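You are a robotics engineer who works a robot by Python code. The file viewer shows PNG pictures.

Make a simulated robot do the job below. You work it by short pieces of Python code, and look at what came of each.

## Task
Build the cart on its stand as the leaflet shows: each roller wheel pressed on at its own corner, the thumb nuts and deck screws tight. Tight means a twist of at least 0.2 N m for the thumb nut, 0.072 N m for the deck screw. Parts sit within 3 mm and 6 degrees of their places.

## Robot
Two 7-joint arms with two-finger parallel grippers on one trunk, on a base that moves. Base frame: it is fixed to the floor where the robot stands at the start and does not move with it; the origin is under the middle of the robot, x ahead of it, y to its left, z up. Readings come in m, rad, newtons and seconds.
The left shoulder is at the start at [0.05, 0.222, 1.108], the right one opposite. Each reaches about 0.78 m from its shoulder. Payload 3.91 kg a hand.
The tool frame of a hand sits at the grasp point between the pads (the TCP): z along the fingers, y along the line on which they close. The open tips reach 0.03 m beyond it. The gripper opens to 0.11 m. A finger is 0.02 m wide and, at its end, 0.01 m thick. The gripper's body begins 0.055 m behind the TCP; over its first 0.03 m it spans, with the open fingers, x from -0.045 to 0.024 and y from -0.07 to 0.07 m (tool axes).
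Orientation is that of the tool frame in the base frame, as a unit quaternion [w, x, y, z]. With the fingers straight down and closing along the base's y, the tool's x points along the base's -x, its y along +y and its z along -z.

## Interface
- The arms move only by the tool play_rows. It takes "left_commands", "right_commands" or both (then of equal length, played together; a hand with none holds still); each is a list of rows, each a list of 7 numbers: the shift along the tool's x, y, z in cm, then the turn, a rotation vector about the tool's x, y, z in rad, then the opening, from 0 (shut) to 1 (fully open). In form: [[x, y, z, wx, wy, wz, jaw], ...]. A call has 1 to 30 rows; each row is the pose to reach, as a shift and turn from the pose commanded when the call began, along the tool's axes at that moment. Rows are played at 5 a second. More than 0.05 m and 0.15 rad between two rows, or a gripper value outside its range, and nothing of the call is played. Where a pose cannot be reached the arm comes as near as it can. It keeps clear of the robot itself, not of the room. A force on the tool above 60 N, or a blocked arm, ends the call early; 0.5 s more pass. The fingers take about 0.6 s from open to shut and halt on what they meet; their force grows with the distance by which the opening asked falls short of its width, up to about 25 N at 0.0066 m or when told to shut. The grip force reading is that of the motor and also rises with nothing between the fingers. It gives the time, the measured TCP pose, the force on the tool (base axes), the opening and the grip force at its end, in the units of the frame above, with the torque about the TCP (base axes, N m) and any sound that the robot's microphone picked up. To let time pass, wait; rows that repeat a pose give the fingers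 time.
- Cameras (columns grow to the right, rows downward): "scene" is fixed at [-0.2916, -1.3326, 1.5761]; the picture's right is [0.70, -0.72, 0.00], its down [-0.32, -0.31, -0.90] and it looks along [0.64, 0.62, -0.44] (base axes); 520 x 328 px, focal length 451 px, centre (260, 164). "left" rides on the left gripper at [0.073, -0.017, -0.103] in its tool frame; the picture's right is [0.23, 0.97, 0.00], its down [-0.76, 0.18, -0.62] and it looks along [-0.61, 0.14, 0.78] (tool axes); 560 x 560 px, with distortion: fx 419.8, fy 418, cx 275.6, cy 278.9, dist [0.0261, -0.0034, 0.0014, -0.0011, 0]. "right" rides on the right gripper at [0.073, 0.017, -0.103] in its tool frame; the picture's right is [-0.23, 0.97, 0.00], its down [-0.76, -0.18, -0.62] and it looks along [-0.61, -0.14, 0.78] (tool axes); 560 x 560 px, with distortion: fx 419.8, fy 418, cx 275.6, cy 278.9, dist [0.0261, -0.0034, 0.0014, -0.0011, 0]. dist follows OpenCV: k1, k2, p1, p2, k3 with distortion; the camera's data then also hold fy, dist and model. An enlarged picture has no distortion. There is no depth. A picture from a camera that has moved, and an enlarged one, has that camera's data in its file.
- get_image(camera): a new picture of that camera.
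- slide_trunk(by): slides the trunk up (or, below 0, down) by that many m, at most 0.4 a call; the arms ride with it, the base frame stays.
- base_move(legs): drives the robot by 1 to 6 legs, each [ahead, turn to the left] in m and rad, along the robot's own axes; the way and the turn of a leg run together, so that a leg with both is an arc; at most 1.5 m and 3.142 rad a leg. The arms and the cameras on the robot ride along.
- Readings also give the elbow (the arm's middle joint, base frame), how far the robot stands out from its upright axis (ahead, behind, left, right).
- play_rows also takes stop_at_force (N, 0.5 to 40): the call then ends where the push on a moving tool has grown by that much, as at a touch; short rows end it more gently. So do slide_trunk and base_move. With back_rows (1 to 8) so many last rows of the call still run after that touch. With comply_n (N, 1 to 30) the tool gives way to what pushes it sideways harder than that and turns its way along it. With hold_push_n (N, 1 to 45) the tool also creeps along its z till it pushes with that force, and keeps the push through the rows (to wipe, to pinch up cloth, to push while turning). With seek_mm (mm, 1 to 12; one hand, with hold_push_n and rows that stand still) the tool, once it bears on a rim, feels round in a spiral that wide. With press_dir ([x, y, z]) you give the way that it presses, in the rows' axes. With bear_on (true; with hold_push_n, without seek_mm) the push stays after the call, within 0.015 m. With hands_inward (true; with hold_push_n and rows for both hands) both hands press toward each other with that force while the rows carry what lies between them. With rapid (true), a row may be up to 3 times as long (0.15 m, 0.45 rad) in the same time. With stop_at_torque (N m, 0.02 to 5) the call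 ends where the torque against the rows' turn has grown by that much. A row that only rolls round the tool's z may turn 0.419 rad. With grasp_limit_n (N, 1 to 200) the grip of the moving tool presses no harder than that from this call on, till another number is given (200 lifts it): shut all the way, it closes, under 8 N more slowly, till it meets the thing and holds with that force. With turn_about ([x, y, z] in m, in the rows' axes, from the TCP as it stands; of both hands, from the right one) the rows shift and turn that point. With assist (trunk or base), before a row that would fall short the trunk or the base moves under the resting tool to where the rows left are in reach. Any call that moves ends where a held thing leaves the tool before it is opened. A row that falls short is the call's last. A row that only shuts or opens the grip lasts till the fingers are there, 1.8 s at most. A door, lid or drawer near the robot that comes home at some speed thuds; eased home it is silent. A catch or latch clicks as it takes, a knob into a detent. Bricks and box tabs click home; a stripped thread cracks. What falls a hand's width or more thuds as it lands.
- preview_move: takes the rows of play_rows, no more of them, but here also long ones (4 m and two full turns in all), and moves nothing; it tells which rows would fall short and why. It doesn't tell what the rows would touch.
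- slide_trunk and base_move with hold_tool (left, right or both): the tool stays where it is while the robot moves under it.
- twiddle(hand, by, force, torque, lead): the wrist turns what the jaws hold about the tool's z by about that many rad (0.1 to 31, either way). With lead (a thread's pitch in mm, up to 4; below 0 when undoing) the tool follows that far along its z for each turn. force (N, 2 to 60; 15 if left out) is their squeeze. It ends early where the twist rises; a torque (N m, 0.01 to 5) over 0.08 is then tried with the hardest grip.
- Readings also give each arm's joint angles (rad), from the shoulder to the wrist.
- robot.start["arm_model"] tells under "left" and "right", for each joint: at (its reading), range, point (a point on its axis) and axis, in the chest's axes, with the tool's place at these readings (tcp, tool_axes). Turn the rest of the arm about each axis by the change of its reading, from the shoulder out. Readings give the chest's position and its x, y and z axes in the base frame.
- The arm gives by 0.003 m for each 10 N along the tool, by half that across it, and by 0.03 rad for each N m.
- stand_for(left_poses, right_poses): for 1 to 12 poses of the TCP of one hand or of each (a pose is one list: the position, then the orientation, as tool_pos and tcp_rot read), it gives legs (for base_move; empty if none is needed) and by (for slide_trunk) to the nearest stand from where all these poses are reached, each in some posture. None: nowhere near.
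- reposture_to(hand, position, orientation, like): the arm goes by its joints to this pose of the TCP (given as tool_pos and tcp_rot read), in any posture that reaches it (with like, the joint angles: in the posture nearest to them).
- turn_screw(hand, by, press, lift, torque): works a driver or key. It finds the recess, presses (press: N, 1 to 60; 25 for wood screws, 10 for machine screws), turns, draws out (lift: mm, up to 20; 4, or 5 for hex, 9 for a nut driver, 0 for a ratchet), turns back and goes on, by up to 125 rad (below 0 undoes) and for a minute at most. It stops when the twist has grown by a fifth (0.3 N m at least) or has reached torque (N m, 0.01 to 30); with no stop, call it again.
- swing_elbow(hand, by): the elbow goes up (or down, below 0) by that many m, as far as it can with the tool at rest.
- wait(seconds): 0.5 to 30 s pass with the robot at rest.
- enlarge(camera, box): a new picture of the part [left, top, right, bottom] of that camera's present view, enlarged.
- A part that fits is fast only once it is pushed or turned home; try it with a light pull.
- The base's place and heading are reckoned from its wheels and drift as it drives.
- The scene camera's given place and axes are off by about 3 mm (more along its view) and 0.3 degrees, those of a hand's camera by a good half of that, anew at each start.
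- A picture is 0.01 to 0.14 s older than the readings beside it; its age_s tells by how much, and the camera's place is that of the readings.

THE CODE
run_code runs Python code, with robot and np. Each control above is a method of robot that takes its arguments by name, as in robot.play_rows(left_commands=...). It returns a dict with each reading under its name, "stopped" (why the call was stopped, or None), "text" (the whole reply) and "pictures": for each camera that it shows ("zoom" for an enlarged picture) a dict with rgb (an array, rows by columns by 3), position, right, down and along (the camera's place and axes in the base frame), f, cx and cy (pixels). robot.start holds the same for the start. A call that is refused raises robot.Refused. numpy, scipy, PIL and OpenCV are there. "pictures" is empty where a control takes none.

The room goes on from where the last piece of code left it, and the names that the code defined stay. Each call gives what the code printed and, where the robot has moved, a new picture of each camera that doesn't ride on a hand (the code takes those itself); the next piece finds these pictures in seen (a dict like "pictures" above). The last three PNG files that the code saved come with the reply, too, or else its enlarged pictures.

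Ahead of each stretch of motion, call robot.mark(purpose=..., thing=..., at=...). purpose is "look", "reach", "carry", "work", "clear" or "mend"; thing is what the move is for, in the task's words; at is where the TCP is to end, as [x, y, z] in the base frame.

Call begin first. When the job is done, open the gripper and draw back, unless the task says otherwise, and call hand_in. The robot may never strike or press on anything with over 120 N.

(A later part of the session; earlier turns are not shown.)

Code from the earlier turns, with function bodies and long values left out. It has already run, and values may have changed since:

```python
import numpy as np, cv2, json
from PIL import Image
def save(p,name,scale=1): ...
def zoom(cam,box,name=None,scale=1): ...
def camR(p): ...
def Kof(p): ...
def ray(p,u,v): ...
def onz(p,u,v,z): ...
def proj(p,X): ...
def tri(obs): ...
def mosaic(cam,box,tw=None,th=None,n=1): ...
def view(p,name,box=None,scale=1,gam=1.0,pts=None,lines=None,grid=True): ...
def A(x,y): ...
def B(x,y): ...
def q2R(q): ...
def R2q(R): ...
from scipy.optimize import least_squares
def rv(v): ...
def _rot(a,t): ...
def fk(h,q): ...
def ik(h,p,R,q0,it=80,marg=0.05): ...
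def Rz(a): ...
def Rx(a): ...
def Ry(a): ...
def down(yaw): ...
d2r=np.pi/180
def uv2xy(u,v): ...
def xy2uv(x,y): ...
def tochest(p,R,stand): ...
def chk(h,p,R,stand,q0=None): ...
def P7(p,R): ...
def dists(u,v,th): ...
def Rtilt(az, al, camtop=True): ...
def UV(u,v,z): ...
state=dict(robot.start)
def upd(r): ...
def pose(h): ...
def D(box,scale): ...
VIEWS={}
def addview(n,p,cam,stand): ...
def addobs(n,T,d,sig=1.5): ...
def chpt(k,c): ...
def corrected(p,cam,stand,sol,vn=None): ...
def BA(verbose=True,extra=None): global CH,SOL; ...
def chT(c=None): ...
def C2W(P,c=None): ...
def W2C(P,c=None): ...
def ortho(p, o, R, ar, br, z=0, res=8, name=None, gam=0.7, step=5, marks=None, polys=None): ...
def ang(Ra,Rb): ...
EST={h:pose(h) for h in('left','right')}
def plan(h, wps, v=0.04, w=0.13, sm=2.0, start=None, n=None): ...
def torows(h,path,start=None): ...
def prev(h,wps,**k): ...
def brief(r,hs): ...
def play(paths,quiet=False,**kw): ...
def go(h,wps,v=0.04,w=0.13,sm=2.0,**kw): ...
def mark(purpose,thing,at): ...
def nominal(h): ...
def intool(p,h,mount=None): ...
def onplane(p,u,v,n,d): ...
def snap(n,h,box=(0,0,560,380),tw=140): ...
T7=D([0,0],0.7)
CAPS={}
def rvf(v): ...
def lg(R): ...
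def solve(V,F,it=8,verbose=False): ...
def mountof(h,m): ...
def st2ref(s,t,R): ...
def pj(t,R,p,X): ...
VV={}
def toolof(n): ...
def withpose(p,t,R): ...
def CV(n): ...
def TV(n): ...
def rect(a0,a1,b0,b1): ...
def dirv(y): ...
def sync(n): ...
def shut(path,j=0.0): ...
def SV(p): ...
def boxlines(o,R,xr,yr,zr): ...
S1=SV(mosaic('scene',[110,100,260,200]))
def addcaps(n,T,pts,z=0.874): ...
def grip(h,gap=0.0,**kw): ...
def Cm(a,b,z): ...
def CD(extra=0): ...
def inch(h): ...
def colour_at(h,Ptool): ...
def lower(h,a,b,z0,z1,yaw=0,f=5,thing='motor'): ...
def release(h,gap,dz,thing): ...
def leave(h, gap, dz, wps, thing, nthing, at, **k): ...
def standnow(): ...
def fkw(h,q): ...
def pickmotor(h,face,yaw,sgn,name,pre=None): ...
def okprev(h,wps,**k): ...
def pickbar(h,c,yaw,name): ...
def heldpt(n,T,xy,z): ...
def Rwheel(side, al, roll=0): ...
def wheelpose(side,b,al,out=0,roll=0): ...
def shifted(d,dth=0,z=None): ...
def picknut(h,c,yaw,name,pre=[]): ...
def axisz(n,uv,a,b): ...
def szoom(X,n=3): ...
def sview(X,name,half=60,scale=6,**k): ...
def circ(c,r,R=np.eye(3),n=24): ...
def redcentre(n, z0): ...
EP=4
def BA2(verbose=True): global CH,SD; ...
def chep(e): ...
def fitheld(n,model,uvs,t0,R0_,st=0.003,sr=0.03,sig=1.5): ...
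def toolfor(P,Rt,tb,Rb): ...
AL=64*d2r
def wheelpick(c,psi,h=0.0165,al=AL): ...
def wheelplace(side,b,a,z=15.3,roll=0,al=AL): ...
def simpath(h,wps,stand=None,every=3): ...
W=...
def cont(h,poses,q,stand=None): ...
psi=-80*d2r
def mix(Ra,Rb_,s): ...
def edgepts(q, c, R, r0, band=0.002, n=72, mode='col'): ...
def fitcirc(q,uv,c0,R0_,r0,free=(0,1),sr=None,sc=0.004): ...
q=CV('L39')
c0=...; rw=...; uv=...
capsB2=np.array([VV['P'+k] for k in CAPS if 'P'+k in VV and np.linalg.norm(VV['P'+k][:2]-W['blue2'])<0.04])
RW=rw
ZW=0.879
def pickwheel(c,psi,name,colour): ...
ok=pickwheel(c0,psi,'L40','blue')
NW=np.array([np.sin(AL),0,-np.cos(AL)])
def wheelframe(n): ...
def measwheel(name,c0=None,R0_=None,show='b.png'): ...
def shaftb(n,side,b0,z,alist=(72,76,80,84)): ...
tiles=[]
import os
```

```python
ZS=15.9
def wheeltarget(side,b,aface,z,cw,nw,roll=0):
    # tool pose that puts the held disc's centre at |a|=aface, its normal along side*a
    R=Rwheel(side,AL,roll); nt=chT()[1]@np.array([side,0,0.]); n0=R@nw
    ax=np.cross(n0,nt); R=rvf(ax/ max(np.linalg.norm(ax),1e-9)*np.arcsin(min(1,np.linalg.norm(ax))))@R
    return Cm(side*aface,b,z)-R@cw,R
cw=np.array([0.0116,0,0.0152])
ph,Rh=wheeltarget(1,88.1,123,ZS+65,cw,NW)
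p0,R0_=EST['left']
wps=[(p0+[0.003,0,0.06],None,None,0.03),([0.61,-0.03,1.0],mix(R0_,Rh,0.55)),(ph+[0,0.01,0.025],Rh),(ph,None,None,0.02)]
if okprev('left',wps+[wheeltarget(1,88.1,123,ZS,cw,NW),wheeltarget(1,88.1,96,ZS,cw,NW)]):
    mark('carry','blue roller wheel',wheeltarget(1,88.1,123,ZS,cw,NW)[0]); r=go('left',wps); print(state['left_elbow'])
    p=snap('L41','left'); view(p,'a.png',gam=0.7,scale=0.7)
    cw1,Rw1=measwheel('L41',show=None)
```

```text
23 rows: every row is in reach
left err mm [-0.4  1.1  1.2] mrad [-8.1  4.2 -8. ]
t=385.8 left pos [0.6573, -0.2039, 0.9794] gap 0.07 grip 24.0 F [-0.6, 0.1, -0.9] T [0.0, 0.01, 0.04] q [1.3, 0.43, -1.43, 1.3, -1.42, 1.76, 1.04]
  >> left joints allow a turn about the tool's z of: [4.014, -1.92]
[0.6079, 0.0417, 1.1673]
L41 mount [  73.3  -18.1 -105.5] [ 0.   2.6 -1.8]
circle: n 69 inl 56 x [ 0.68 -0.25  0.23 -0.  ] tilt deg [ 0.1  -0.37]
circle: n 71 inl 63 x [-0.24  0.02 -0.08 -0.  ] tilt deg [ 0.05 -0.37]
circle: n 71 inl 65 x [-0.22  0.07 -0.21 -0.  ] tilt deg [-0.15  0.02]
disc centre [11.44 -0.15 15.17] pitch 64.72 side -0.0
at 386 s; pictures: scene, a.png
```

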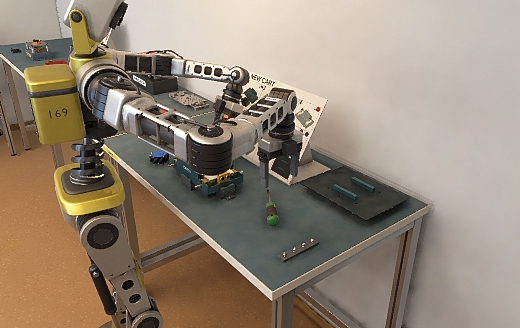

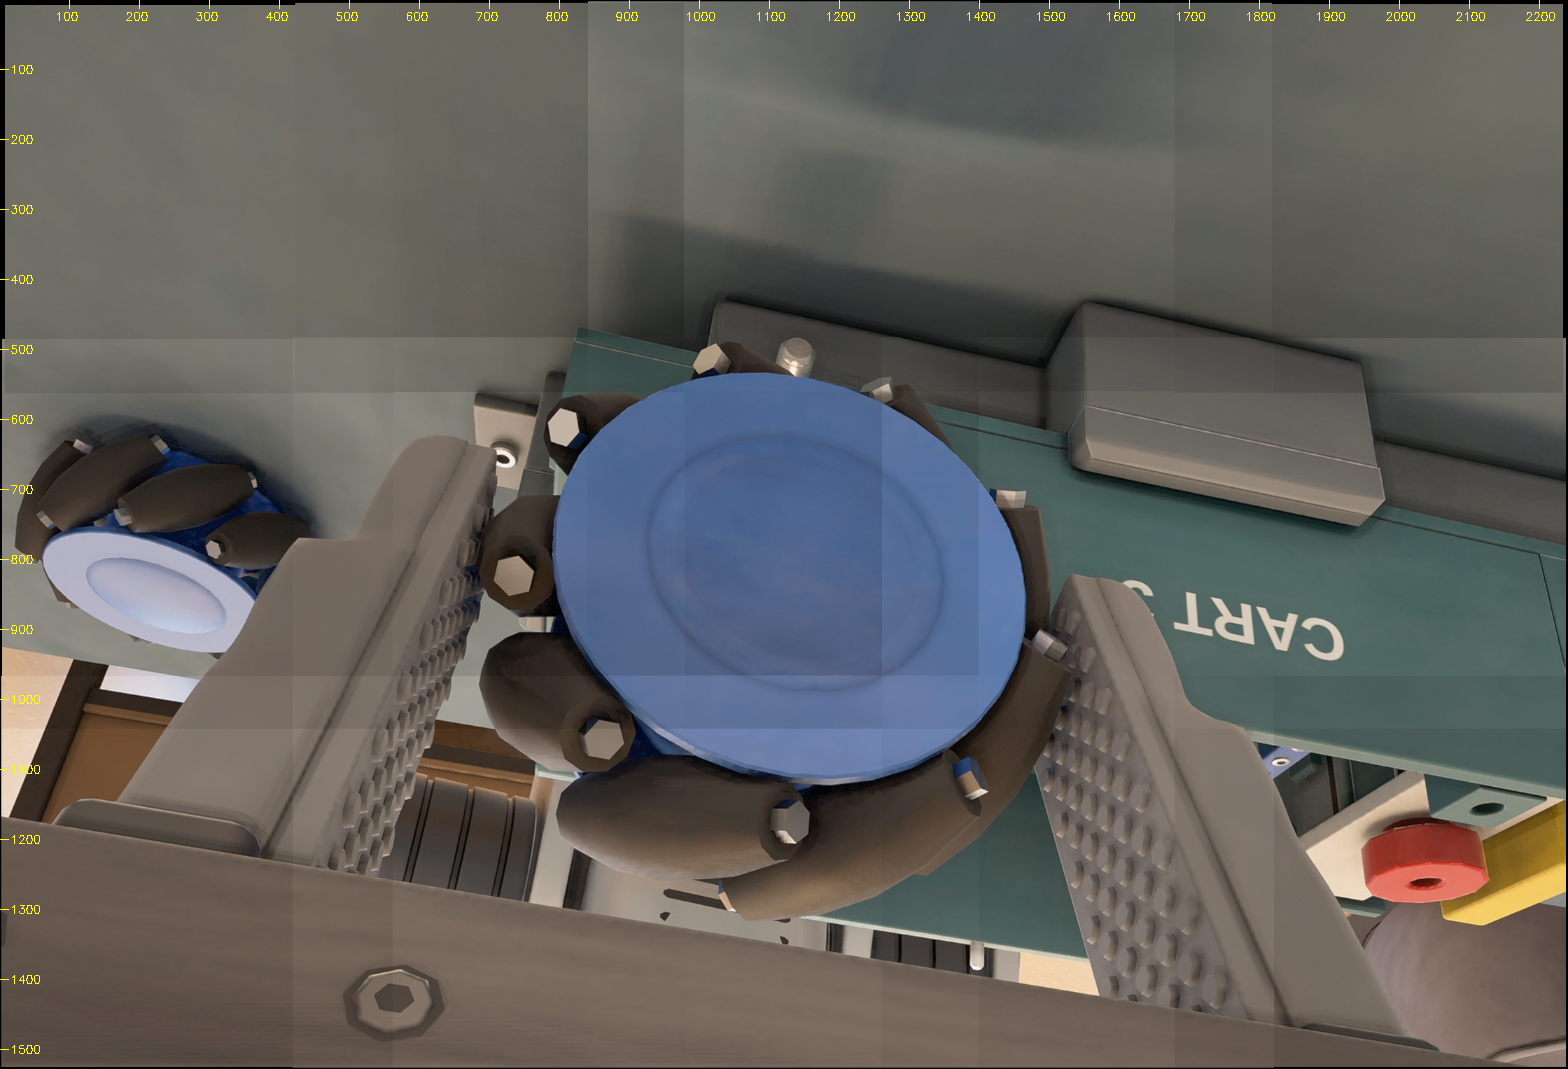

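```python
addobs('L41',T7,dict(cFL=(577,328),postFR=(1487,808),pinN=(977,968),sscrL=(503,459),lipFa=(1085,302),lipFb=(1361,361),lipFc=(1362,527),stFL=(722,299)),1.8); addcaps('L41',T7,[(213,549)],z=0.8765); BA2(0); sync('L41')
def wheelnow(cw,nw,h='left'):
    t,R=EST[h]; n=chT()[1].T@R@nw; c=W2C(t+R@cw)*1000; print('disc',np.round(c,2),'normal yaw/pitch deg',round(np.degrees(np.arctan(n[1]/n[0])),2),round(np.degrees(np.arcsin(n[2])),2),'bore mouth',np.round(c-n*29.5,2)); return c,n
cw=np.array([0.01155,-0.00005,0.01515]); wheelnow(cw,NW)
q=CV('L41'); o,d=ray(q,*T7(796,351)); o=W2C(o)*1000; d=chT()[1].T@d
for a in (88.5,89,89.5,90): print(a,np.round(o+d*(a-o[0])/d[0],2))
print(tri([(q,*T7(796,351)),(CV('L20'),*T7(699,611))]))
```

```text
disc [123.08  89.59  82.58] normal yaw/pitch deg -0.33 -0.17 bore mouth [93.58 89.76 82.67]
88.5 [88.5  87.95 16.8 ]
89 [89.   88.01 17.32]
89.5 [89.5  88.08 17.84]
90 [90.   88.15 18.35]
(array([ 0.6254, -0.1997,  0.8933]), [1.01, 1.01])
at 386 s; pictures: none, as the robot has not moved
```

```python
pt,Rt_=wheeltarget(1,88.0,122.5,16.5,cw,NW)
mark('carry','blue roller wheel',pt)
go('left',[(pt+[0,0,0.02],Rt_,None,0.02)],quiet=True)
r=go('left',[(pt,Rt_)],v=0.005,sm=1,stop_at_force=4)
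p=snap('L42','left'); view(p,'a.png',gam=0.65,scale=0.7)
z=szoom(Cm(230,88,90)); view(z,'b.png',scale=2,gam=0.7)
```

```text
left err mm [-0.4 -0.6 -0.8] mrad [ 4.  -1.1  1.7]
t=388.5 left pos [0.6569, -0.2057, 0.9129] gap 0.07 grip 25.7 F [0.1, -0.3, -1.1] T [-0.02, -0.04, 0.01] q [1.21, 0.38, -1.48, 1.18, -1.49, 1.66, 0.96]
  >> left joints allow a turn about the tool's z of: [3.84, -2.094]
L42 mount [  73.7  -18.3 -105. ] [-2.3 -0.7 -1.6]
at 389 s; pictures: scene, a.png, b.png
```

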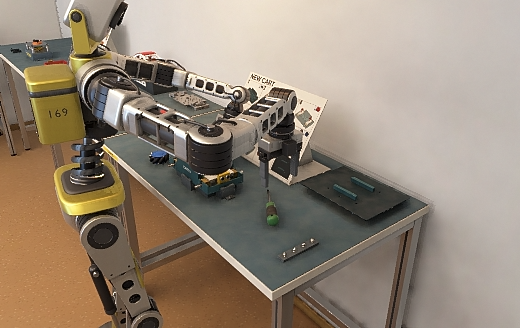

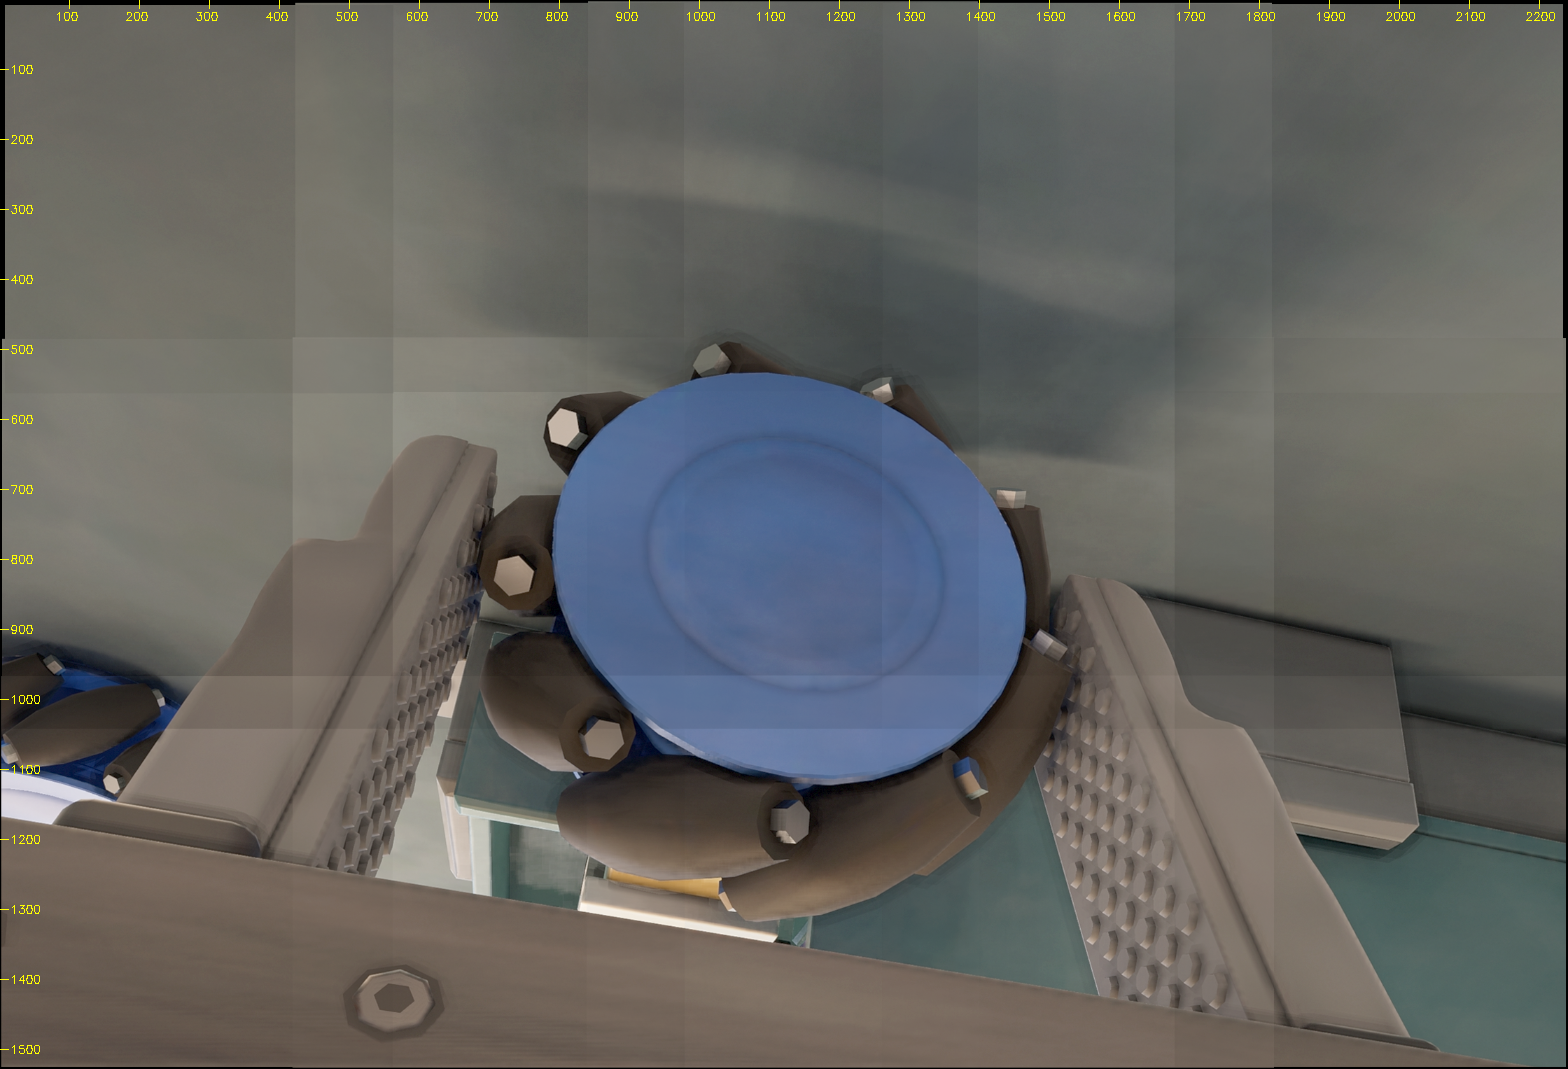

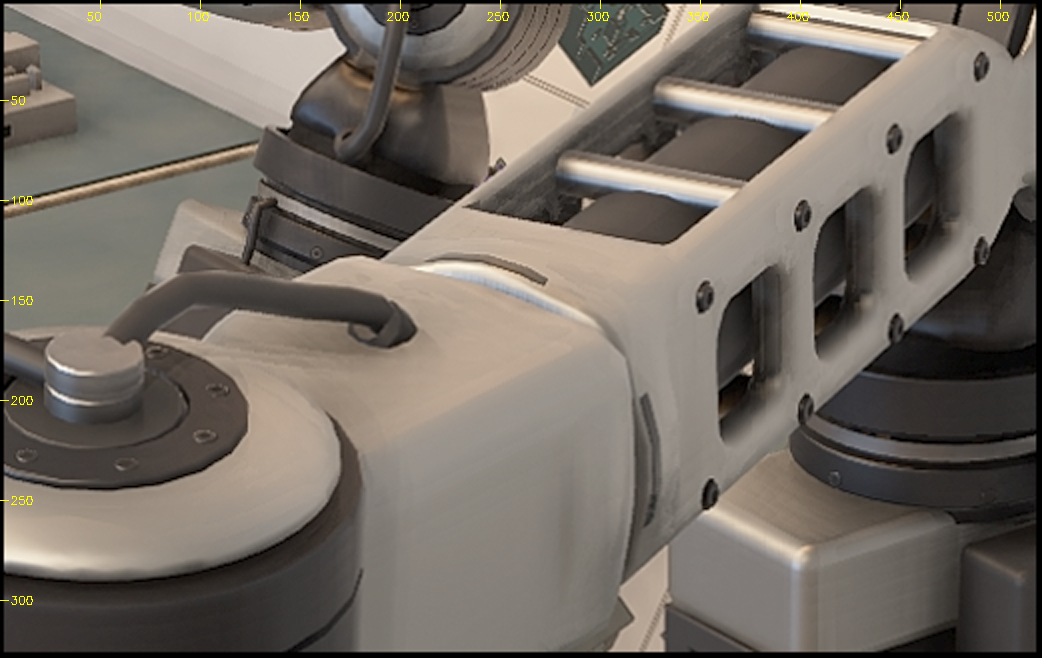

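```python
addobs('L42',T7,dict(cFL=(495,631),lipFb=(1391,646),lipFc=(1391,849)),1.8); addcaps('L42',T7,[(111,782)],z=0.8765); BA2(0); sync('L42'); c,n=wheelnow(cw,NW)
print('shaft tip',W2C(onplane(CV('L41'),*T7(796,351),chT()[1][:,0],chT()[1][:,0]@Cm(88.4,88,16)))*1000)
```

```text
disc [123.38  87.73  16.72] normal yaw/pitch deg 0.2 -0.08 bore mouth [93.88 87.63 16.76]
shaft tip [88.4    88.0135 16.8194]
at 389 s; pictures: none, as the robot has not moved
```

```python
pa,Ra=wheeltarget(1,88.05,120,16.7,cw,NW); pb,_=wheeltarget(1,88.05,94,16.7,cw,NW)
mark('work','blue roller wheel',pb)
r=go('left',[(pa,Ra),(pb,Ra)],v=0.003,sm=1,stop_at_force=6); wheelnow(cw,NW)
p=snap('L43','left'); view(p,'a.png',gam=0.65,scale=0.6); measwheel('L43',show=None);
```

```text
left err mm [ 2.3  0.2 -0.7] mrad [ 2.8 -2.9  6.2]
STOPPED stopped in row 11 (left hand): the force on the tool changed by as much as was asked; the commanded pose now lies on the row's line, as far along as the tool got
t=391.3 left pos [0.6314, -0.2008, 0.913] gap 0.07 grip 24.6 F [-1.0, 0.8, 0.6] T [-0.05, -0.01, 0.16] q [1.18, 0.44, -1.48, 1.34, -1.5, 1.64, 1.06]
  >> left joints allow a turn about the tool's z of: [4.014, -1.92] | heard: snap | stopped in row 11 (left hand): the force on the tool changed by as much as was asked; the commanded pose now lies on the row's line, as far along as the tool got
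disc [96.31 88.65 15.96] normal yaw/pitch deg 0.35 0.14 bore mouth [66.81 88.47 15.89]
L43 mount [  73.9  -17.4 -105.7] [ 2.8  1.3 -1.3]
circle: n 69 inl 57 x [ 0.76 -0.27  0.29 -0.  ] tilt deg [ 0.12 -0.3 ]
circle: n 72 inl 59 x [-0.07  0.01 -0.05 -0.  ] tilt deg [ 0.02 -0.02]
circle: n 71 inl 65 x [-0.38  0.04 -0.22 -0.  ] tilt deg [ 0.02 -0.35]
disc centre [11.47 -0.22 15.05] pitch 64.67 side -0.16
at 391 s; pictures: scene, a.png
```

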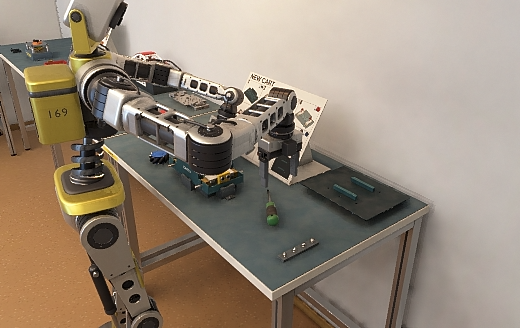

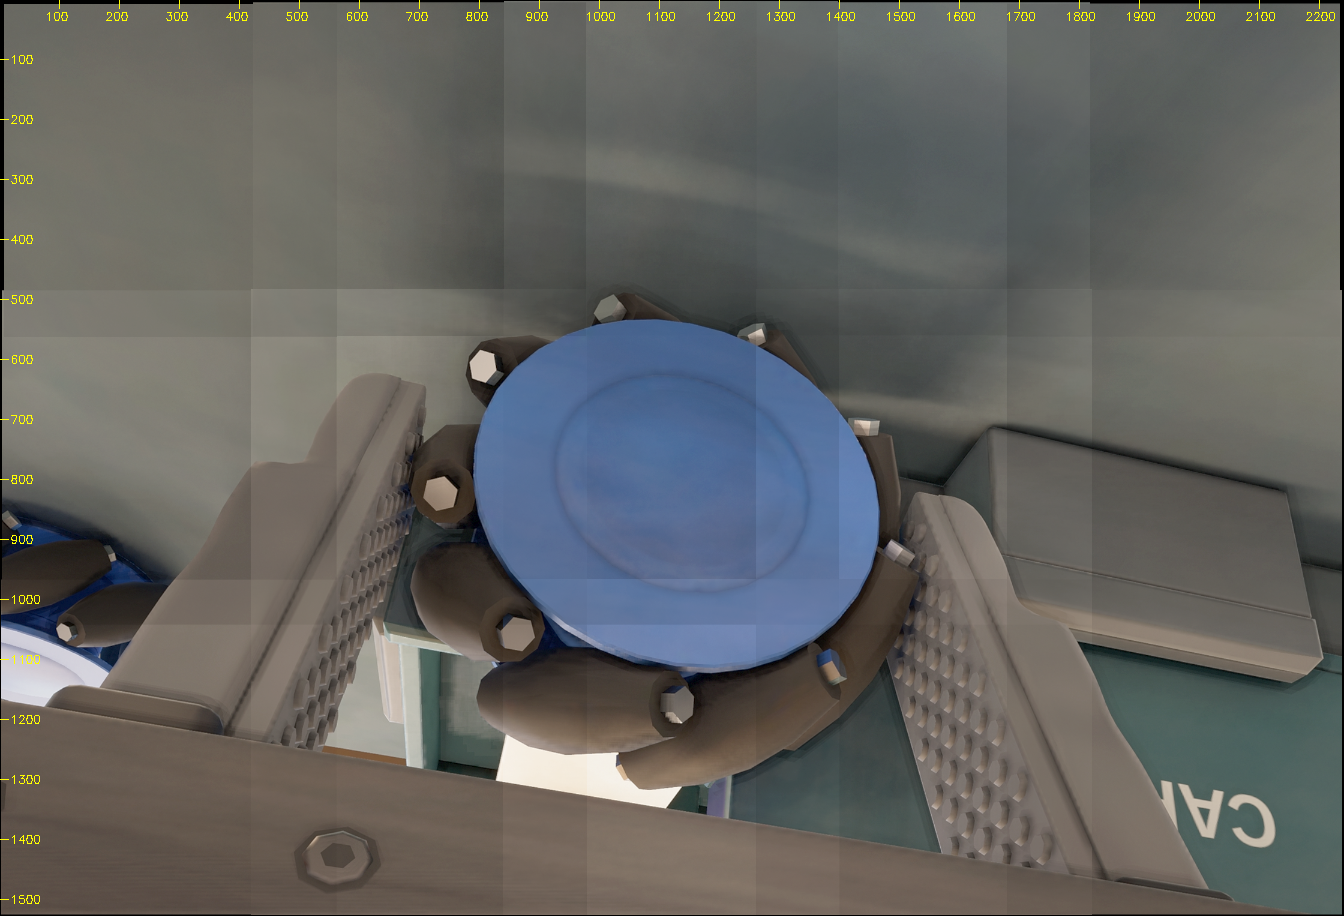

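```python
def pulltest(side,d=0.007,f=4):
    t,R=EST['left']; n=chT()[1][:,0]*side; a0=W2C(t)[0]
    r=go('left',[(t+n*d,R)],v=0.002,sm=1,stop_at_force=f); print('moved mm',round((W2C(pose('left')[0])[0]-a0)*1000*side,2)); return r
r=pulltest(1)
p=snap('L44','left'); view(p,'a.png',gam=0.65,scale=0.6)
```

```text
left err mm [-4.   0.   0.4] mrad [ 0.5 -2.  -6.3]
STOPPED stopped in row 3 (left hand): the force on the tool changed by as much as was asked; the commanded pose now lies on the row's line, as far along as the tool got
t=392.5 left pos [0.6343, -0.2018, 0.9134] gap 0.07 grip 25.2 F [-1.0, 0.1, -0.7] T [-0.03, -0.02, 0.0] q [1.19, 0.44, -1.48, 1.33, -1.5, 1.64, 1.05]
  >> left joints allow a turn about the tool's z of: [4.014, -1.92] | stopped in row 3 (left hand): the force on the tool changed by as much as was asked; the commanded pose now lies on the row's line, as far along as the tool got
moved mm 3.01
L44 mount [  72.9  -17.9 -103.9] [-0.3  3.7 -1.3]
at 392 s; pictures: scene, a.png
```

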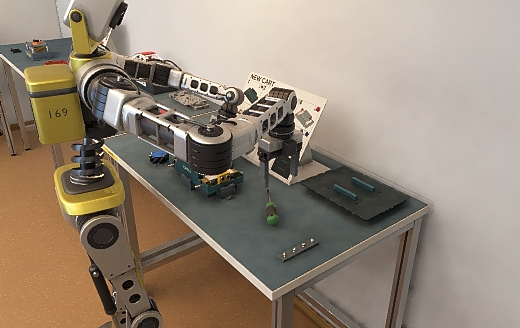

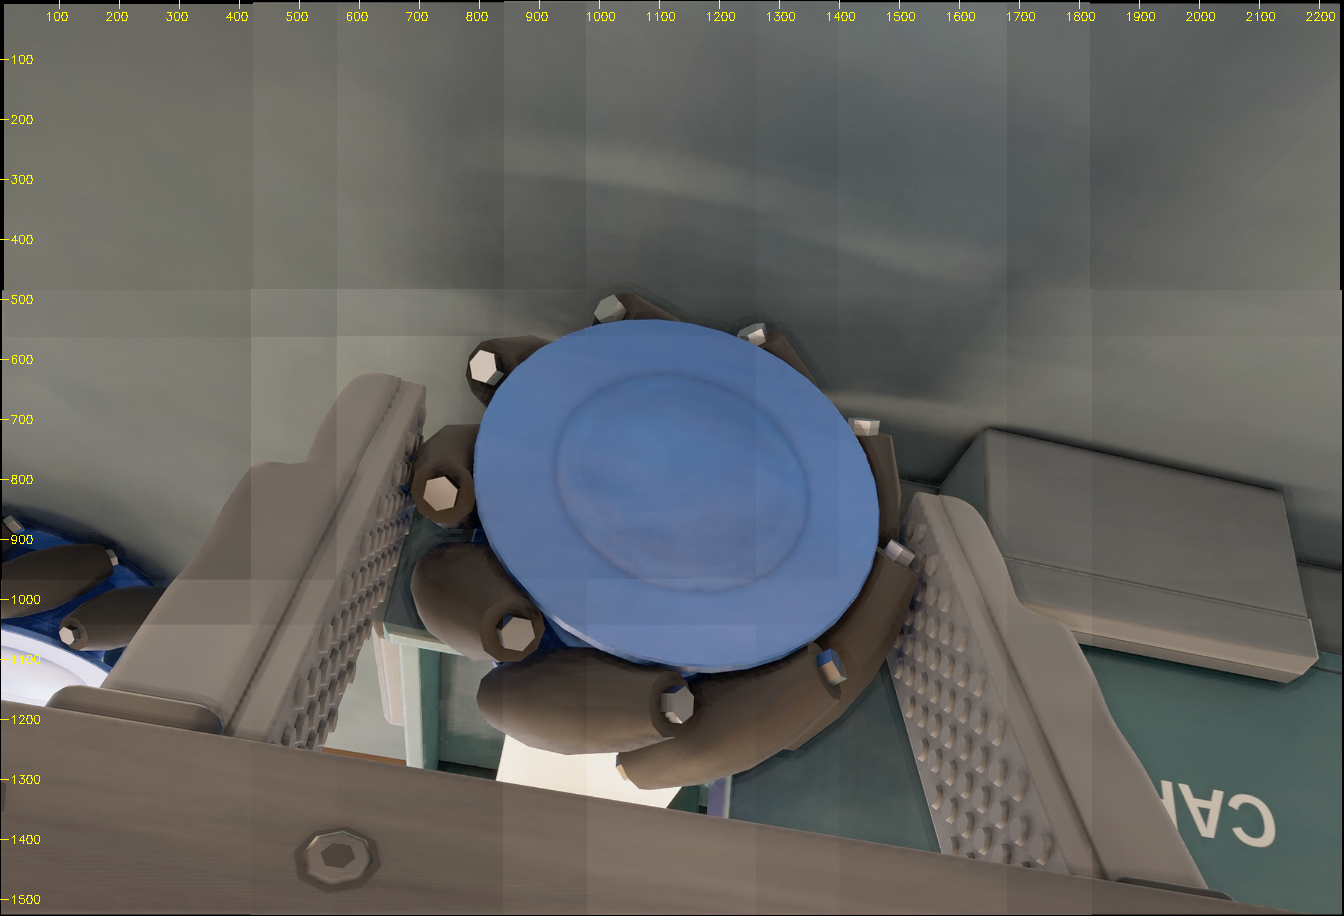

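```python
t,R=toolof('L3'); tm,Rm=mountof('left',VV['Mleft'])
view(S1,'a.png',[440,30,580,150],6,gam=0.6,lines=boxlines(t+R@tm,R@Rm,(-.013,.013),(-.013,.013),(-.024,0.0)))
def camclear(p,R):
    tm,Rm=mountof('left',VV['Mleft']); P=np.array([p+R@(tm+Rm@np.array([x,y,z])) for x in(-.014,.014) for y in(-.014,.014) for z in(-.025,.001)]); c=W2C(P,chep(0))*1000
    return round(float(((201+0.577*(c[:,2]+25)-c[:,0])*0.866).min()),1)
print('FL was',camclear(*toolof('L42')))
psi=-70*d2r; p0,R0_=EST['left']
for al_,roll in ((64,-15),(66,-10),(66,-15),(66,-20)):
    AL=al_*d2r; NW_=np.array([np.sin(AL),0,-np.cos(AL)]); cw_=np.array([0,0,0.021])+NW_*0.0129
    pp,Rp_=wheelpick(W['or1'],psi,al=AL); ph,Rh=wheeltarget(1,-88.2,121.5,16.5,cw_,NW_,roll*d2r); print(al_,roll,'cam',camclear(ph,Rh))
    prev('left',[(p0+[0.005,0,0.07],None),(pp+[0,-0.02,0.09],Rp_),(pp,None),(pp+[-0.01,0,0.09],None),([0.63,-0.2,1.02],mix(Rp_,Rh,0.7)),(ph+[0,0,0.065],Rh),(ph,None),wheeltarget(1,-88.2,95,16.5,cw_,NW_,roll*d2r)])
AL=64*d2r
```

```text
FL was 6.5
64 -15 cam 8.0
39 rows: every row is in reach
66 -10 cam 14.2
39 rows: every row is in reach
66 -15 cam 12.9
39 rows: every row is in reach
66 -20 cam 11.3
39 rows: every row is in reach
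at 392 s; pictures: scene, a.png
```

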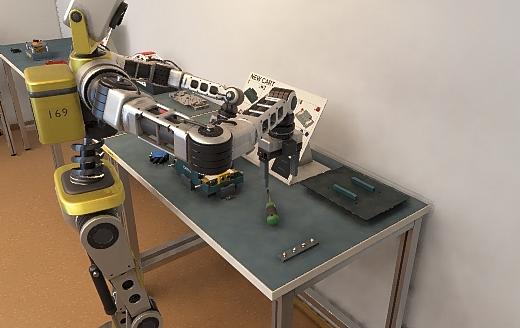

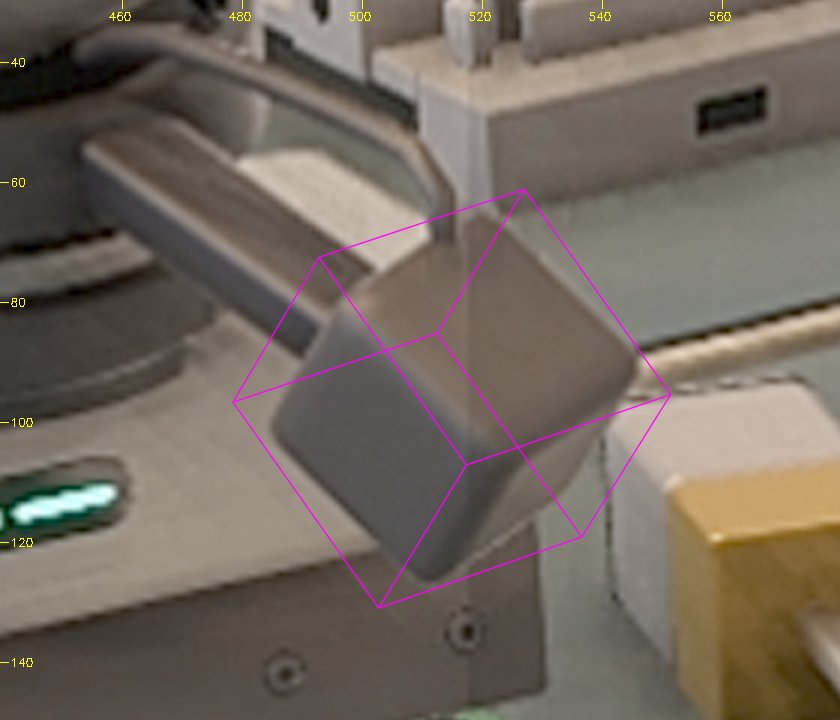

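```python
EP+=1
pp,Rp_=wheelpick(W['or1'],psi); p0,R0_=EST['left']
pre=release('left',0.084,0.07,'blue roller wheel'); play({'left':pre},quiet=True)
mark('reach','orange roller wheel',pp)
r=go('left',[(p0+[0.004,0,0.075],None,None,0.03),([0.68,-0.05,1.0],mix(R0_,Rp_,0.6),0.082),(pp+[0,-0.01,0.085],Rp_),(pp+[0,0,0.05],None,None,0.025)]); print(state['left_elbow'])
def findwheel(name,c):
    p=snap(name,'left'); sync(name); q=CV(name); c0=np.array([c[0],c[1],ZW])
    for band in (0.006,0.004,0.003):
        uv=edgepts(q,c0,np.eye(3),RW,band=band); c0,_,_=fitcirc(q,uv,c0,np.eye(3),RW)
    view(q,'a.png',gam=0.7,scale=0.5,lines=[circ(c0,RW,n=72)]); print(c0); return c0
c0=findwheel('L45',W['or1'])
```

```text
left err mm [-0.6  0.4 -0.8] mrad [0.7 6.8 2.1]
t=397.5 left pos [0.7174, 0.0566, 0.9245] gap 0.0822 grip 0.1 F [-0.2, -0.3, 0.1] T [-0.01, -0.03, 0.01] q [0.62, 1.42, -1.3, 1.5, -0.04, 0.72, -2.09]
  >> left joints allow a turn about the tool's z of: [0.873, -5.236]
[0.4466, 0.2833, 1.1884]
L45 mount [  71.6  -18.5 -102.8] [ 3.6  0.3 -2.4]
circle: n 72 inl 26 x [ 0.77 -0.43  0.    0.  ] tilt deg [-0. -0.]
circle: n 72 inl 30 x [-0.02 -0.07  0.    0.  ] tilt deg [-0. -0.]
circle: n 72 inl 35 x [-0.01 -0.09  0.    0.  ] tilt deg [-0. -0.]
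[0.7252 0.0379 0.879 ]
at 397 s; pictures: scene, a.png
```

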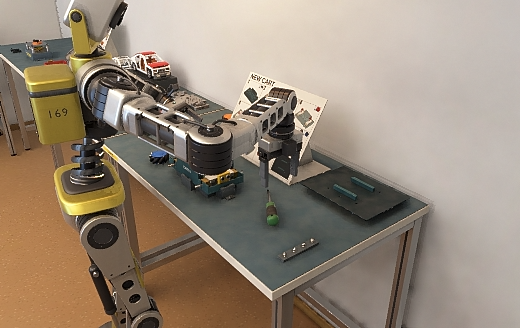

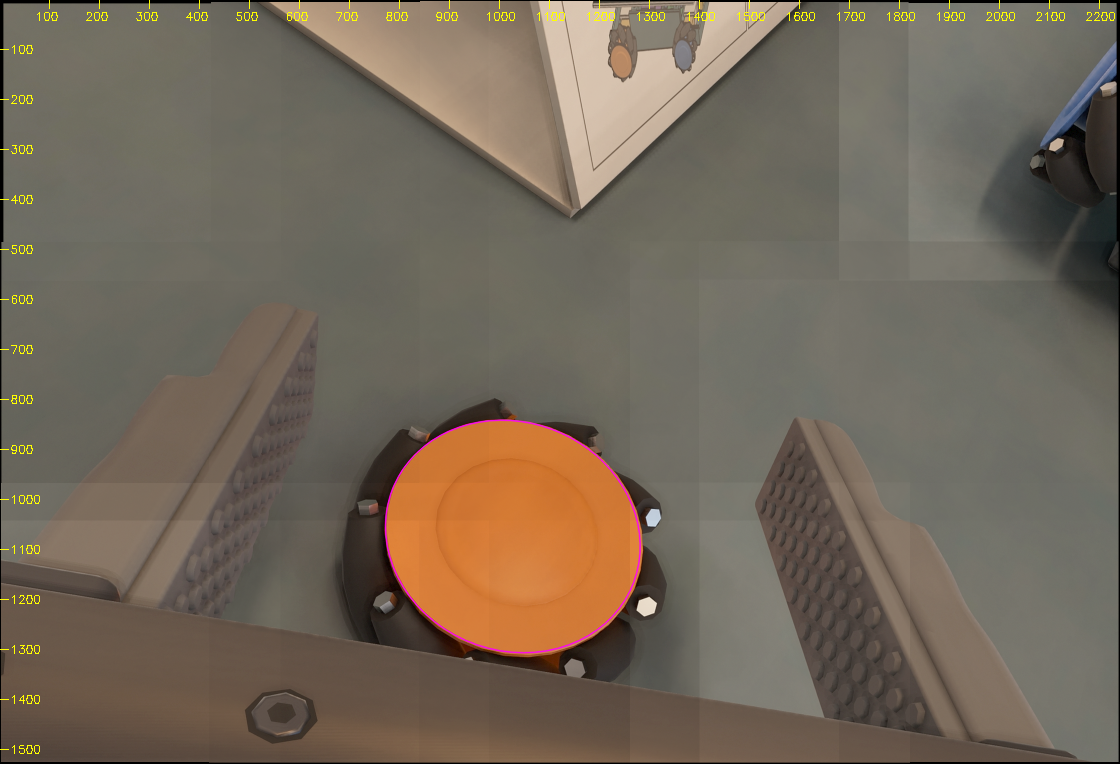

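```python
import inspect
ok=pickwheel(c0,psi,'L46','orange'); print(ok,state['left_finger_gap'])
if ok: cw,NWm=measwheel('L46')
```

```text
left err mm [ 0.1 -0.5  1.2] mrad [-5.4 -1.6 -6.9]
t=399.8 left pos [0.7189, 0.0551, 0.8765] gap 0.0822 grip 0.0 F [0.6, 0.8, 0.2] T [-0.01, -0.02, -0.01] q [0.55, 1.29, -1.29, 1.34, 0.0, 0.77, -2.2]
  >> left joints allow a turn about the tool's z of: [0.873, -5.585]
[219.4898 114.6122  36.7755]
left err mm [-0.3 -0.8  1.1] mrad [-3.1 -5.3 -2.3]
t=400.9 left pos [0.7185, 0.0548, 0.8764] gap 0.0689 grip 24.9 F [0.9, -0.2, -0.7] T [0.0, 0.0, 0.01] q [0.59, 1.3, -1.34, 1.34, 0.03, 0.76, -2.22]
  >> left joints allow a turn about the tool's z of: [0.873, -5.585]
L46 mount [  71.9  -19.8 -104.7] [ 0.1  0.3 -0.4]
True 0.0689
circle: n 72 inl 60 x [ 0.95 -0.26  0.01 -0.  ] tilt deg [ 0.1  -0.34]
circle: n 72 inl 69 x [-0.14  0.03 -0.07 -0.  ] tilt deg [-0.03 -0.2 ]
circle: n 72 inl 71 x [-0.35  0.08 -0.28 -0.  ] tilt deg [-0.06 -0.15]
disc centre [11.09 -0.15 15.08] pitch 64.69 side -0.01
at 401 s; pictures: scene, a.png, b.png
```

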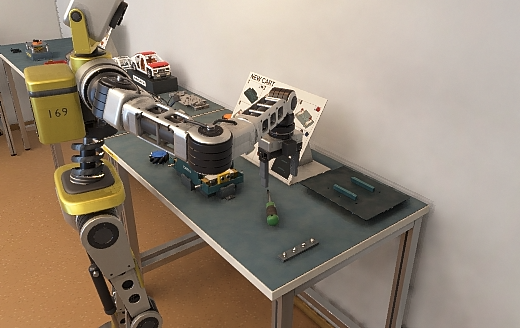

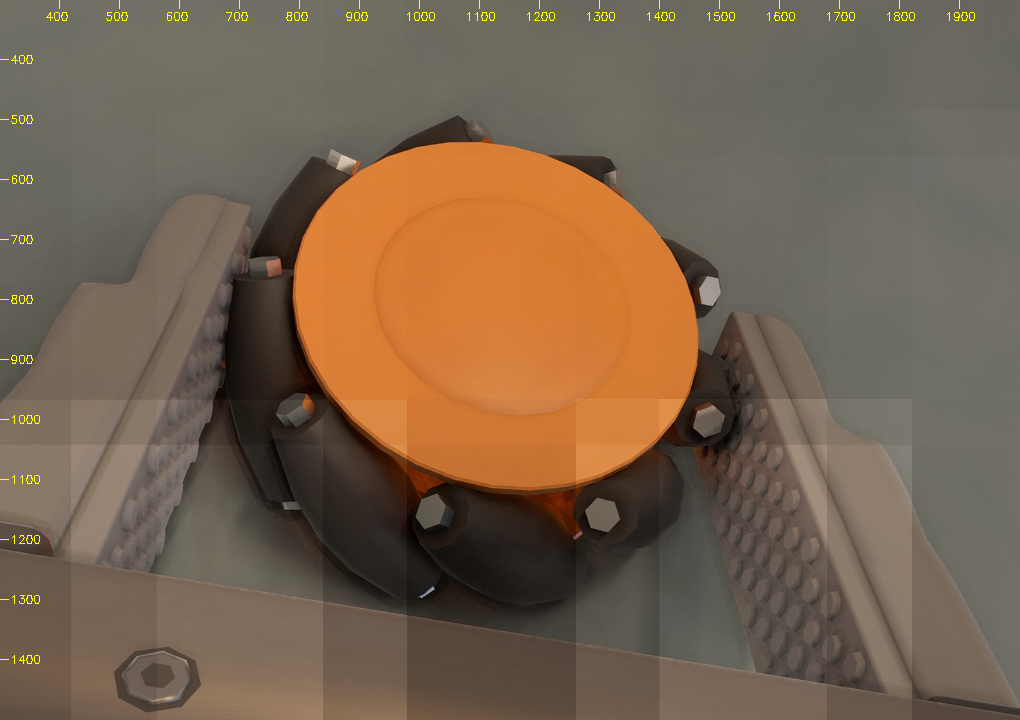

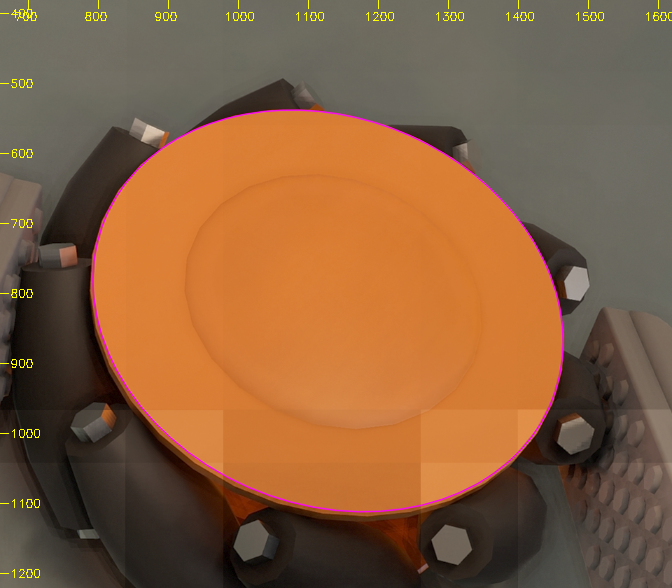

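```python
print(ZS)
roll=np.radians(-12)
cw=np.array([0.0112,-0.0001,0.0151])
ph,Rh=wheeltarget(1,-88.2,122,ZS+65,cw,NW,roll); print(ph,camclear(ph,Rh))
p0,R0=EST['left']
wps=[(p0+[0,0,0.05],R0,None,0.025),(np.array([0.70,0.0,0.985]),mix(R0,Rh,0.2)),(np.array([0.63,-0.2,1.02]),mix(R0,Rh,0.7)),(ph+[-0.008,0.01,0.02],Rh),(ph,Rh,None,0.02)]
print(okprev('left',wps))
for p,R,_ in plan('left',wps): print(np.round(p,3),camclear(p,R),np.round(W2C(p+R@cw)*1000))
```

```text
15.9
[ 0.6322 -0.3757  0.9774] 40.1
19 rows: every row is in reach
True
[0.719 0.056 0.882] 110.3 [151. 339.   7.]
[0.719 0.056 0.9  ] 119.4 [151. 339.  25.]
[0.717 0.051 0.924] 130.6 [150. 333.  49.]
[0.712 0.036 0.947] 139.4 [148. 318.  70.]
[0.705 0.015 0.968] 145.9 [145. 297.  90.]
[ 0.697 -0.009  0.984] 149.2 [141. 273. 103.]
[ 0.687 -0.037  0.991] 148.9 [136. 245. 109.]
[ 0.677 -0.066  0.997] 147.0 [130. 215. 112.]
[ 0.667 -0.095  1.002] 144.8 [124. 186. 115.]
[ 0.656 -0.125  1.007] 142.2 [118. 156. 119.]
[ 0.646 -0.154  1.012] 137.4 [111. 127. 122.]
[ 0.636 -0.184  1.017] 132.0 [105.  97. 125.]
[ 0.63  -0.218  1.017] 121.3 [103.  63. 124.]
[ 0.628 -0.256  1.012] 105.2 [105.  26. 118.]
[ 0.627 -0.295  1.007] 88.6 [108. -11. 112.]
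[ 0.625 -0.334  1.001] 71.8 [111. -49. 106.]
[ 0.627 -0.362  0.992] 55.4 [115. -76.  96.]
[ 0.63  -0.374  0.982] 44.0 [120. -86.  85.]
[ 0.632 -0.376  0.977] 40.1 [122. -88.  81.]
at 401 s; pictures: scene
```

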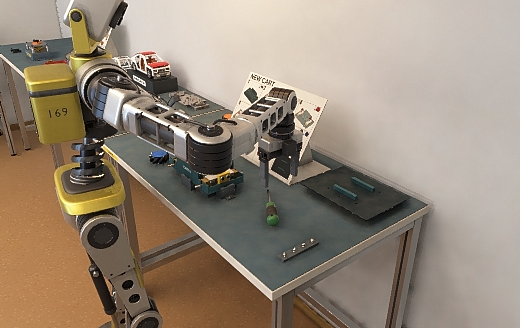

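```python
mark('carry','orange roller wheel',wheeltarget(1,-88.2,122,ZS,cw,NW,roll)[0])
r=go('left',wps)
p=snap('L47','left'); cw2,_=measwheel('L47',show=None)
q=CV('L47')
pts={'postFR':Cm(54.1,-58.2,56.7),'pinF':Cm(64.25,0,63.7),'cFR':Cm(66.07,-125.1,0),'studR':Cm(0,-88.2,43.9),'shaft':Cm(88.5,-88.2,ZS),'postNR':Cm(-54.1,-58.2,56.7)}
for k,v in pts.items(): print(k,np.round(proj(q,v)[0]))
view(q,'a.png',gam=0.7,scale=0.5)
```

```text
left err mm [-2.8  1.3  1.2] mrad [-0.8 -5.4 -4.7]
t=405.1 left pos [0.6294, -0.3744, 0.9786] gap 0.0689 grip 25.1 F [-0.8, 0.3, -1.3] T [0.0, -0.04, 0.0] q [1.34, -0.04, -1.46, 0.83, -1.34, 1.58, 0.96]
  >> left joints allow a turn about the tool's z of: [3.84, -2.094]
L47 mount [  73.4  -17.4 -103.6] [-1.5  0.2 -0.2]
circle: n 69 inl 37 x [ 0.88 -0.28 -0.16 -0.  ] tilt deg [ 0.12 -0.28]
circle: n 70 inl 46 x [-0.03 -0.01 -0.02 -0.  ] tilt deg [ 0.05 -0.08]
circle: n 71 inl 56 x [-0.41  0.06 -0.23 -0.  ] tilt deg [-0.06 -0.38]
disc centre [11.03 -0.22 15.13] pitch 64.74 side -0.1
postFR [744. 943.]
pinF [151. 948.]
cFR [1259.  524.]
studR [ 943. 1054.]
shaft [1017.  466.]
postNR [ 737. 1263.]
at 405 s; pictures: scene, a.png
```

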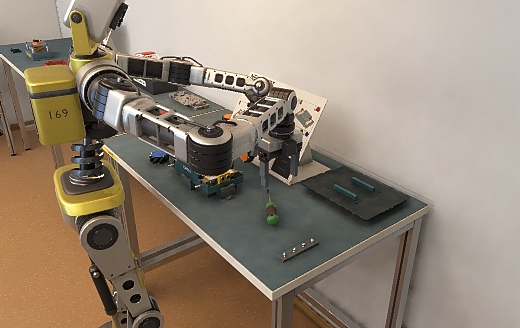

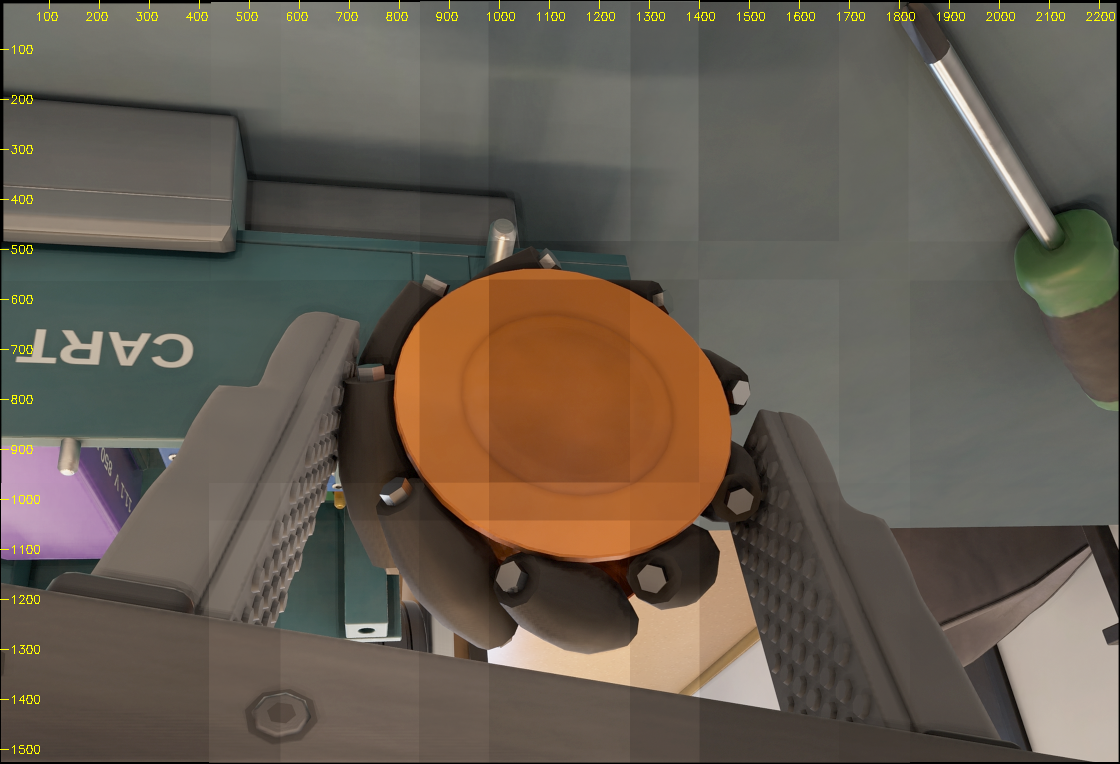

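```python
view(q,'a.png',[900,380,1300,620],gam=0.6,scale=3)
view(q,'b.png',[60,840,260,1000],gam=0.7,scale=4)
view(q,'c.png',[640,1180,840,1320],gam=0.7,scale=4)
print([k for k in VV.keys()])
```

```text
['scene', 'ch', 'dims', 'fing', 'Mleft', 'Gleft', 'Mright', 'Gright', 'S0', 'TR0', 'TL0', 'S1', 'TL1', 'TR1', 'TL2', 'PsscrR', 'Pnut2', 'Pnut1', 'Pbh1', 'Pbh2', 'Pm1a', 'Pm1b', 'Pm1c', 'Pm1d', 'Py1', 'Py2', 'PleafL', 'Pbar2', 'Pb2a', 'Pb2b', 'Pb2c', 'Pb2d', 'Ps1', 'Ps2', 'Ps3', 'Ps4', 'Prka', 'Prkb', 'Prkc', 'Pdhole', 'PdeckNL', 'PleafR', 'Pb1a', 'Pb1b', 'Pdtip', 'Pcap0', 'Pcap1', 'Pcap2', 'Pcap3', 'Pcap8', 'Pcap9', 'Pcap19', 'Pcap20', 'Pcap21', 'Pcap22', 'TL3', 'TL4', 'Pcap4', 'Pcap13', 'Pcap14', 'Pcap17', 'Pcap18', 'TL6', 'TL7', 'TL8', 'Pcap16', 'TL10', 'TL11', 'TL12', 'TL14', 'Pcap11', 'Pcap12', 'Pcap23', 'Pbh3', 'Pbh4', 'TL15', 'TR2', 'TL16', 'PdeckNR', 'Pm4a', 'Pm4b', 'Pbar1', 'TR4', 'TR5', 'TL18', 'TL19', 'TL20', 'TR7', 'PsscrL', 'TL21', 'TR9', 'Pcap15', 'TR10', 'TR13', 'TR14', 'TR15', 'TR16', 'TR17', 'TR18', 'TL23', 'TL24', 'TL26', 'TR20', 'E0', 'E1', 'E2', 'E3', 'E4', 'TR21', 'TL29', 'TL31', 'TL32', 'TL33', 'TL36', 'TL37', 'TL39', 'Pcap24', 'Pcap25', 'TL41', 'TL42', 'PlipFb', 'PlipFc']
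at 405 s; pictures: a.png, b.png, c.png
```

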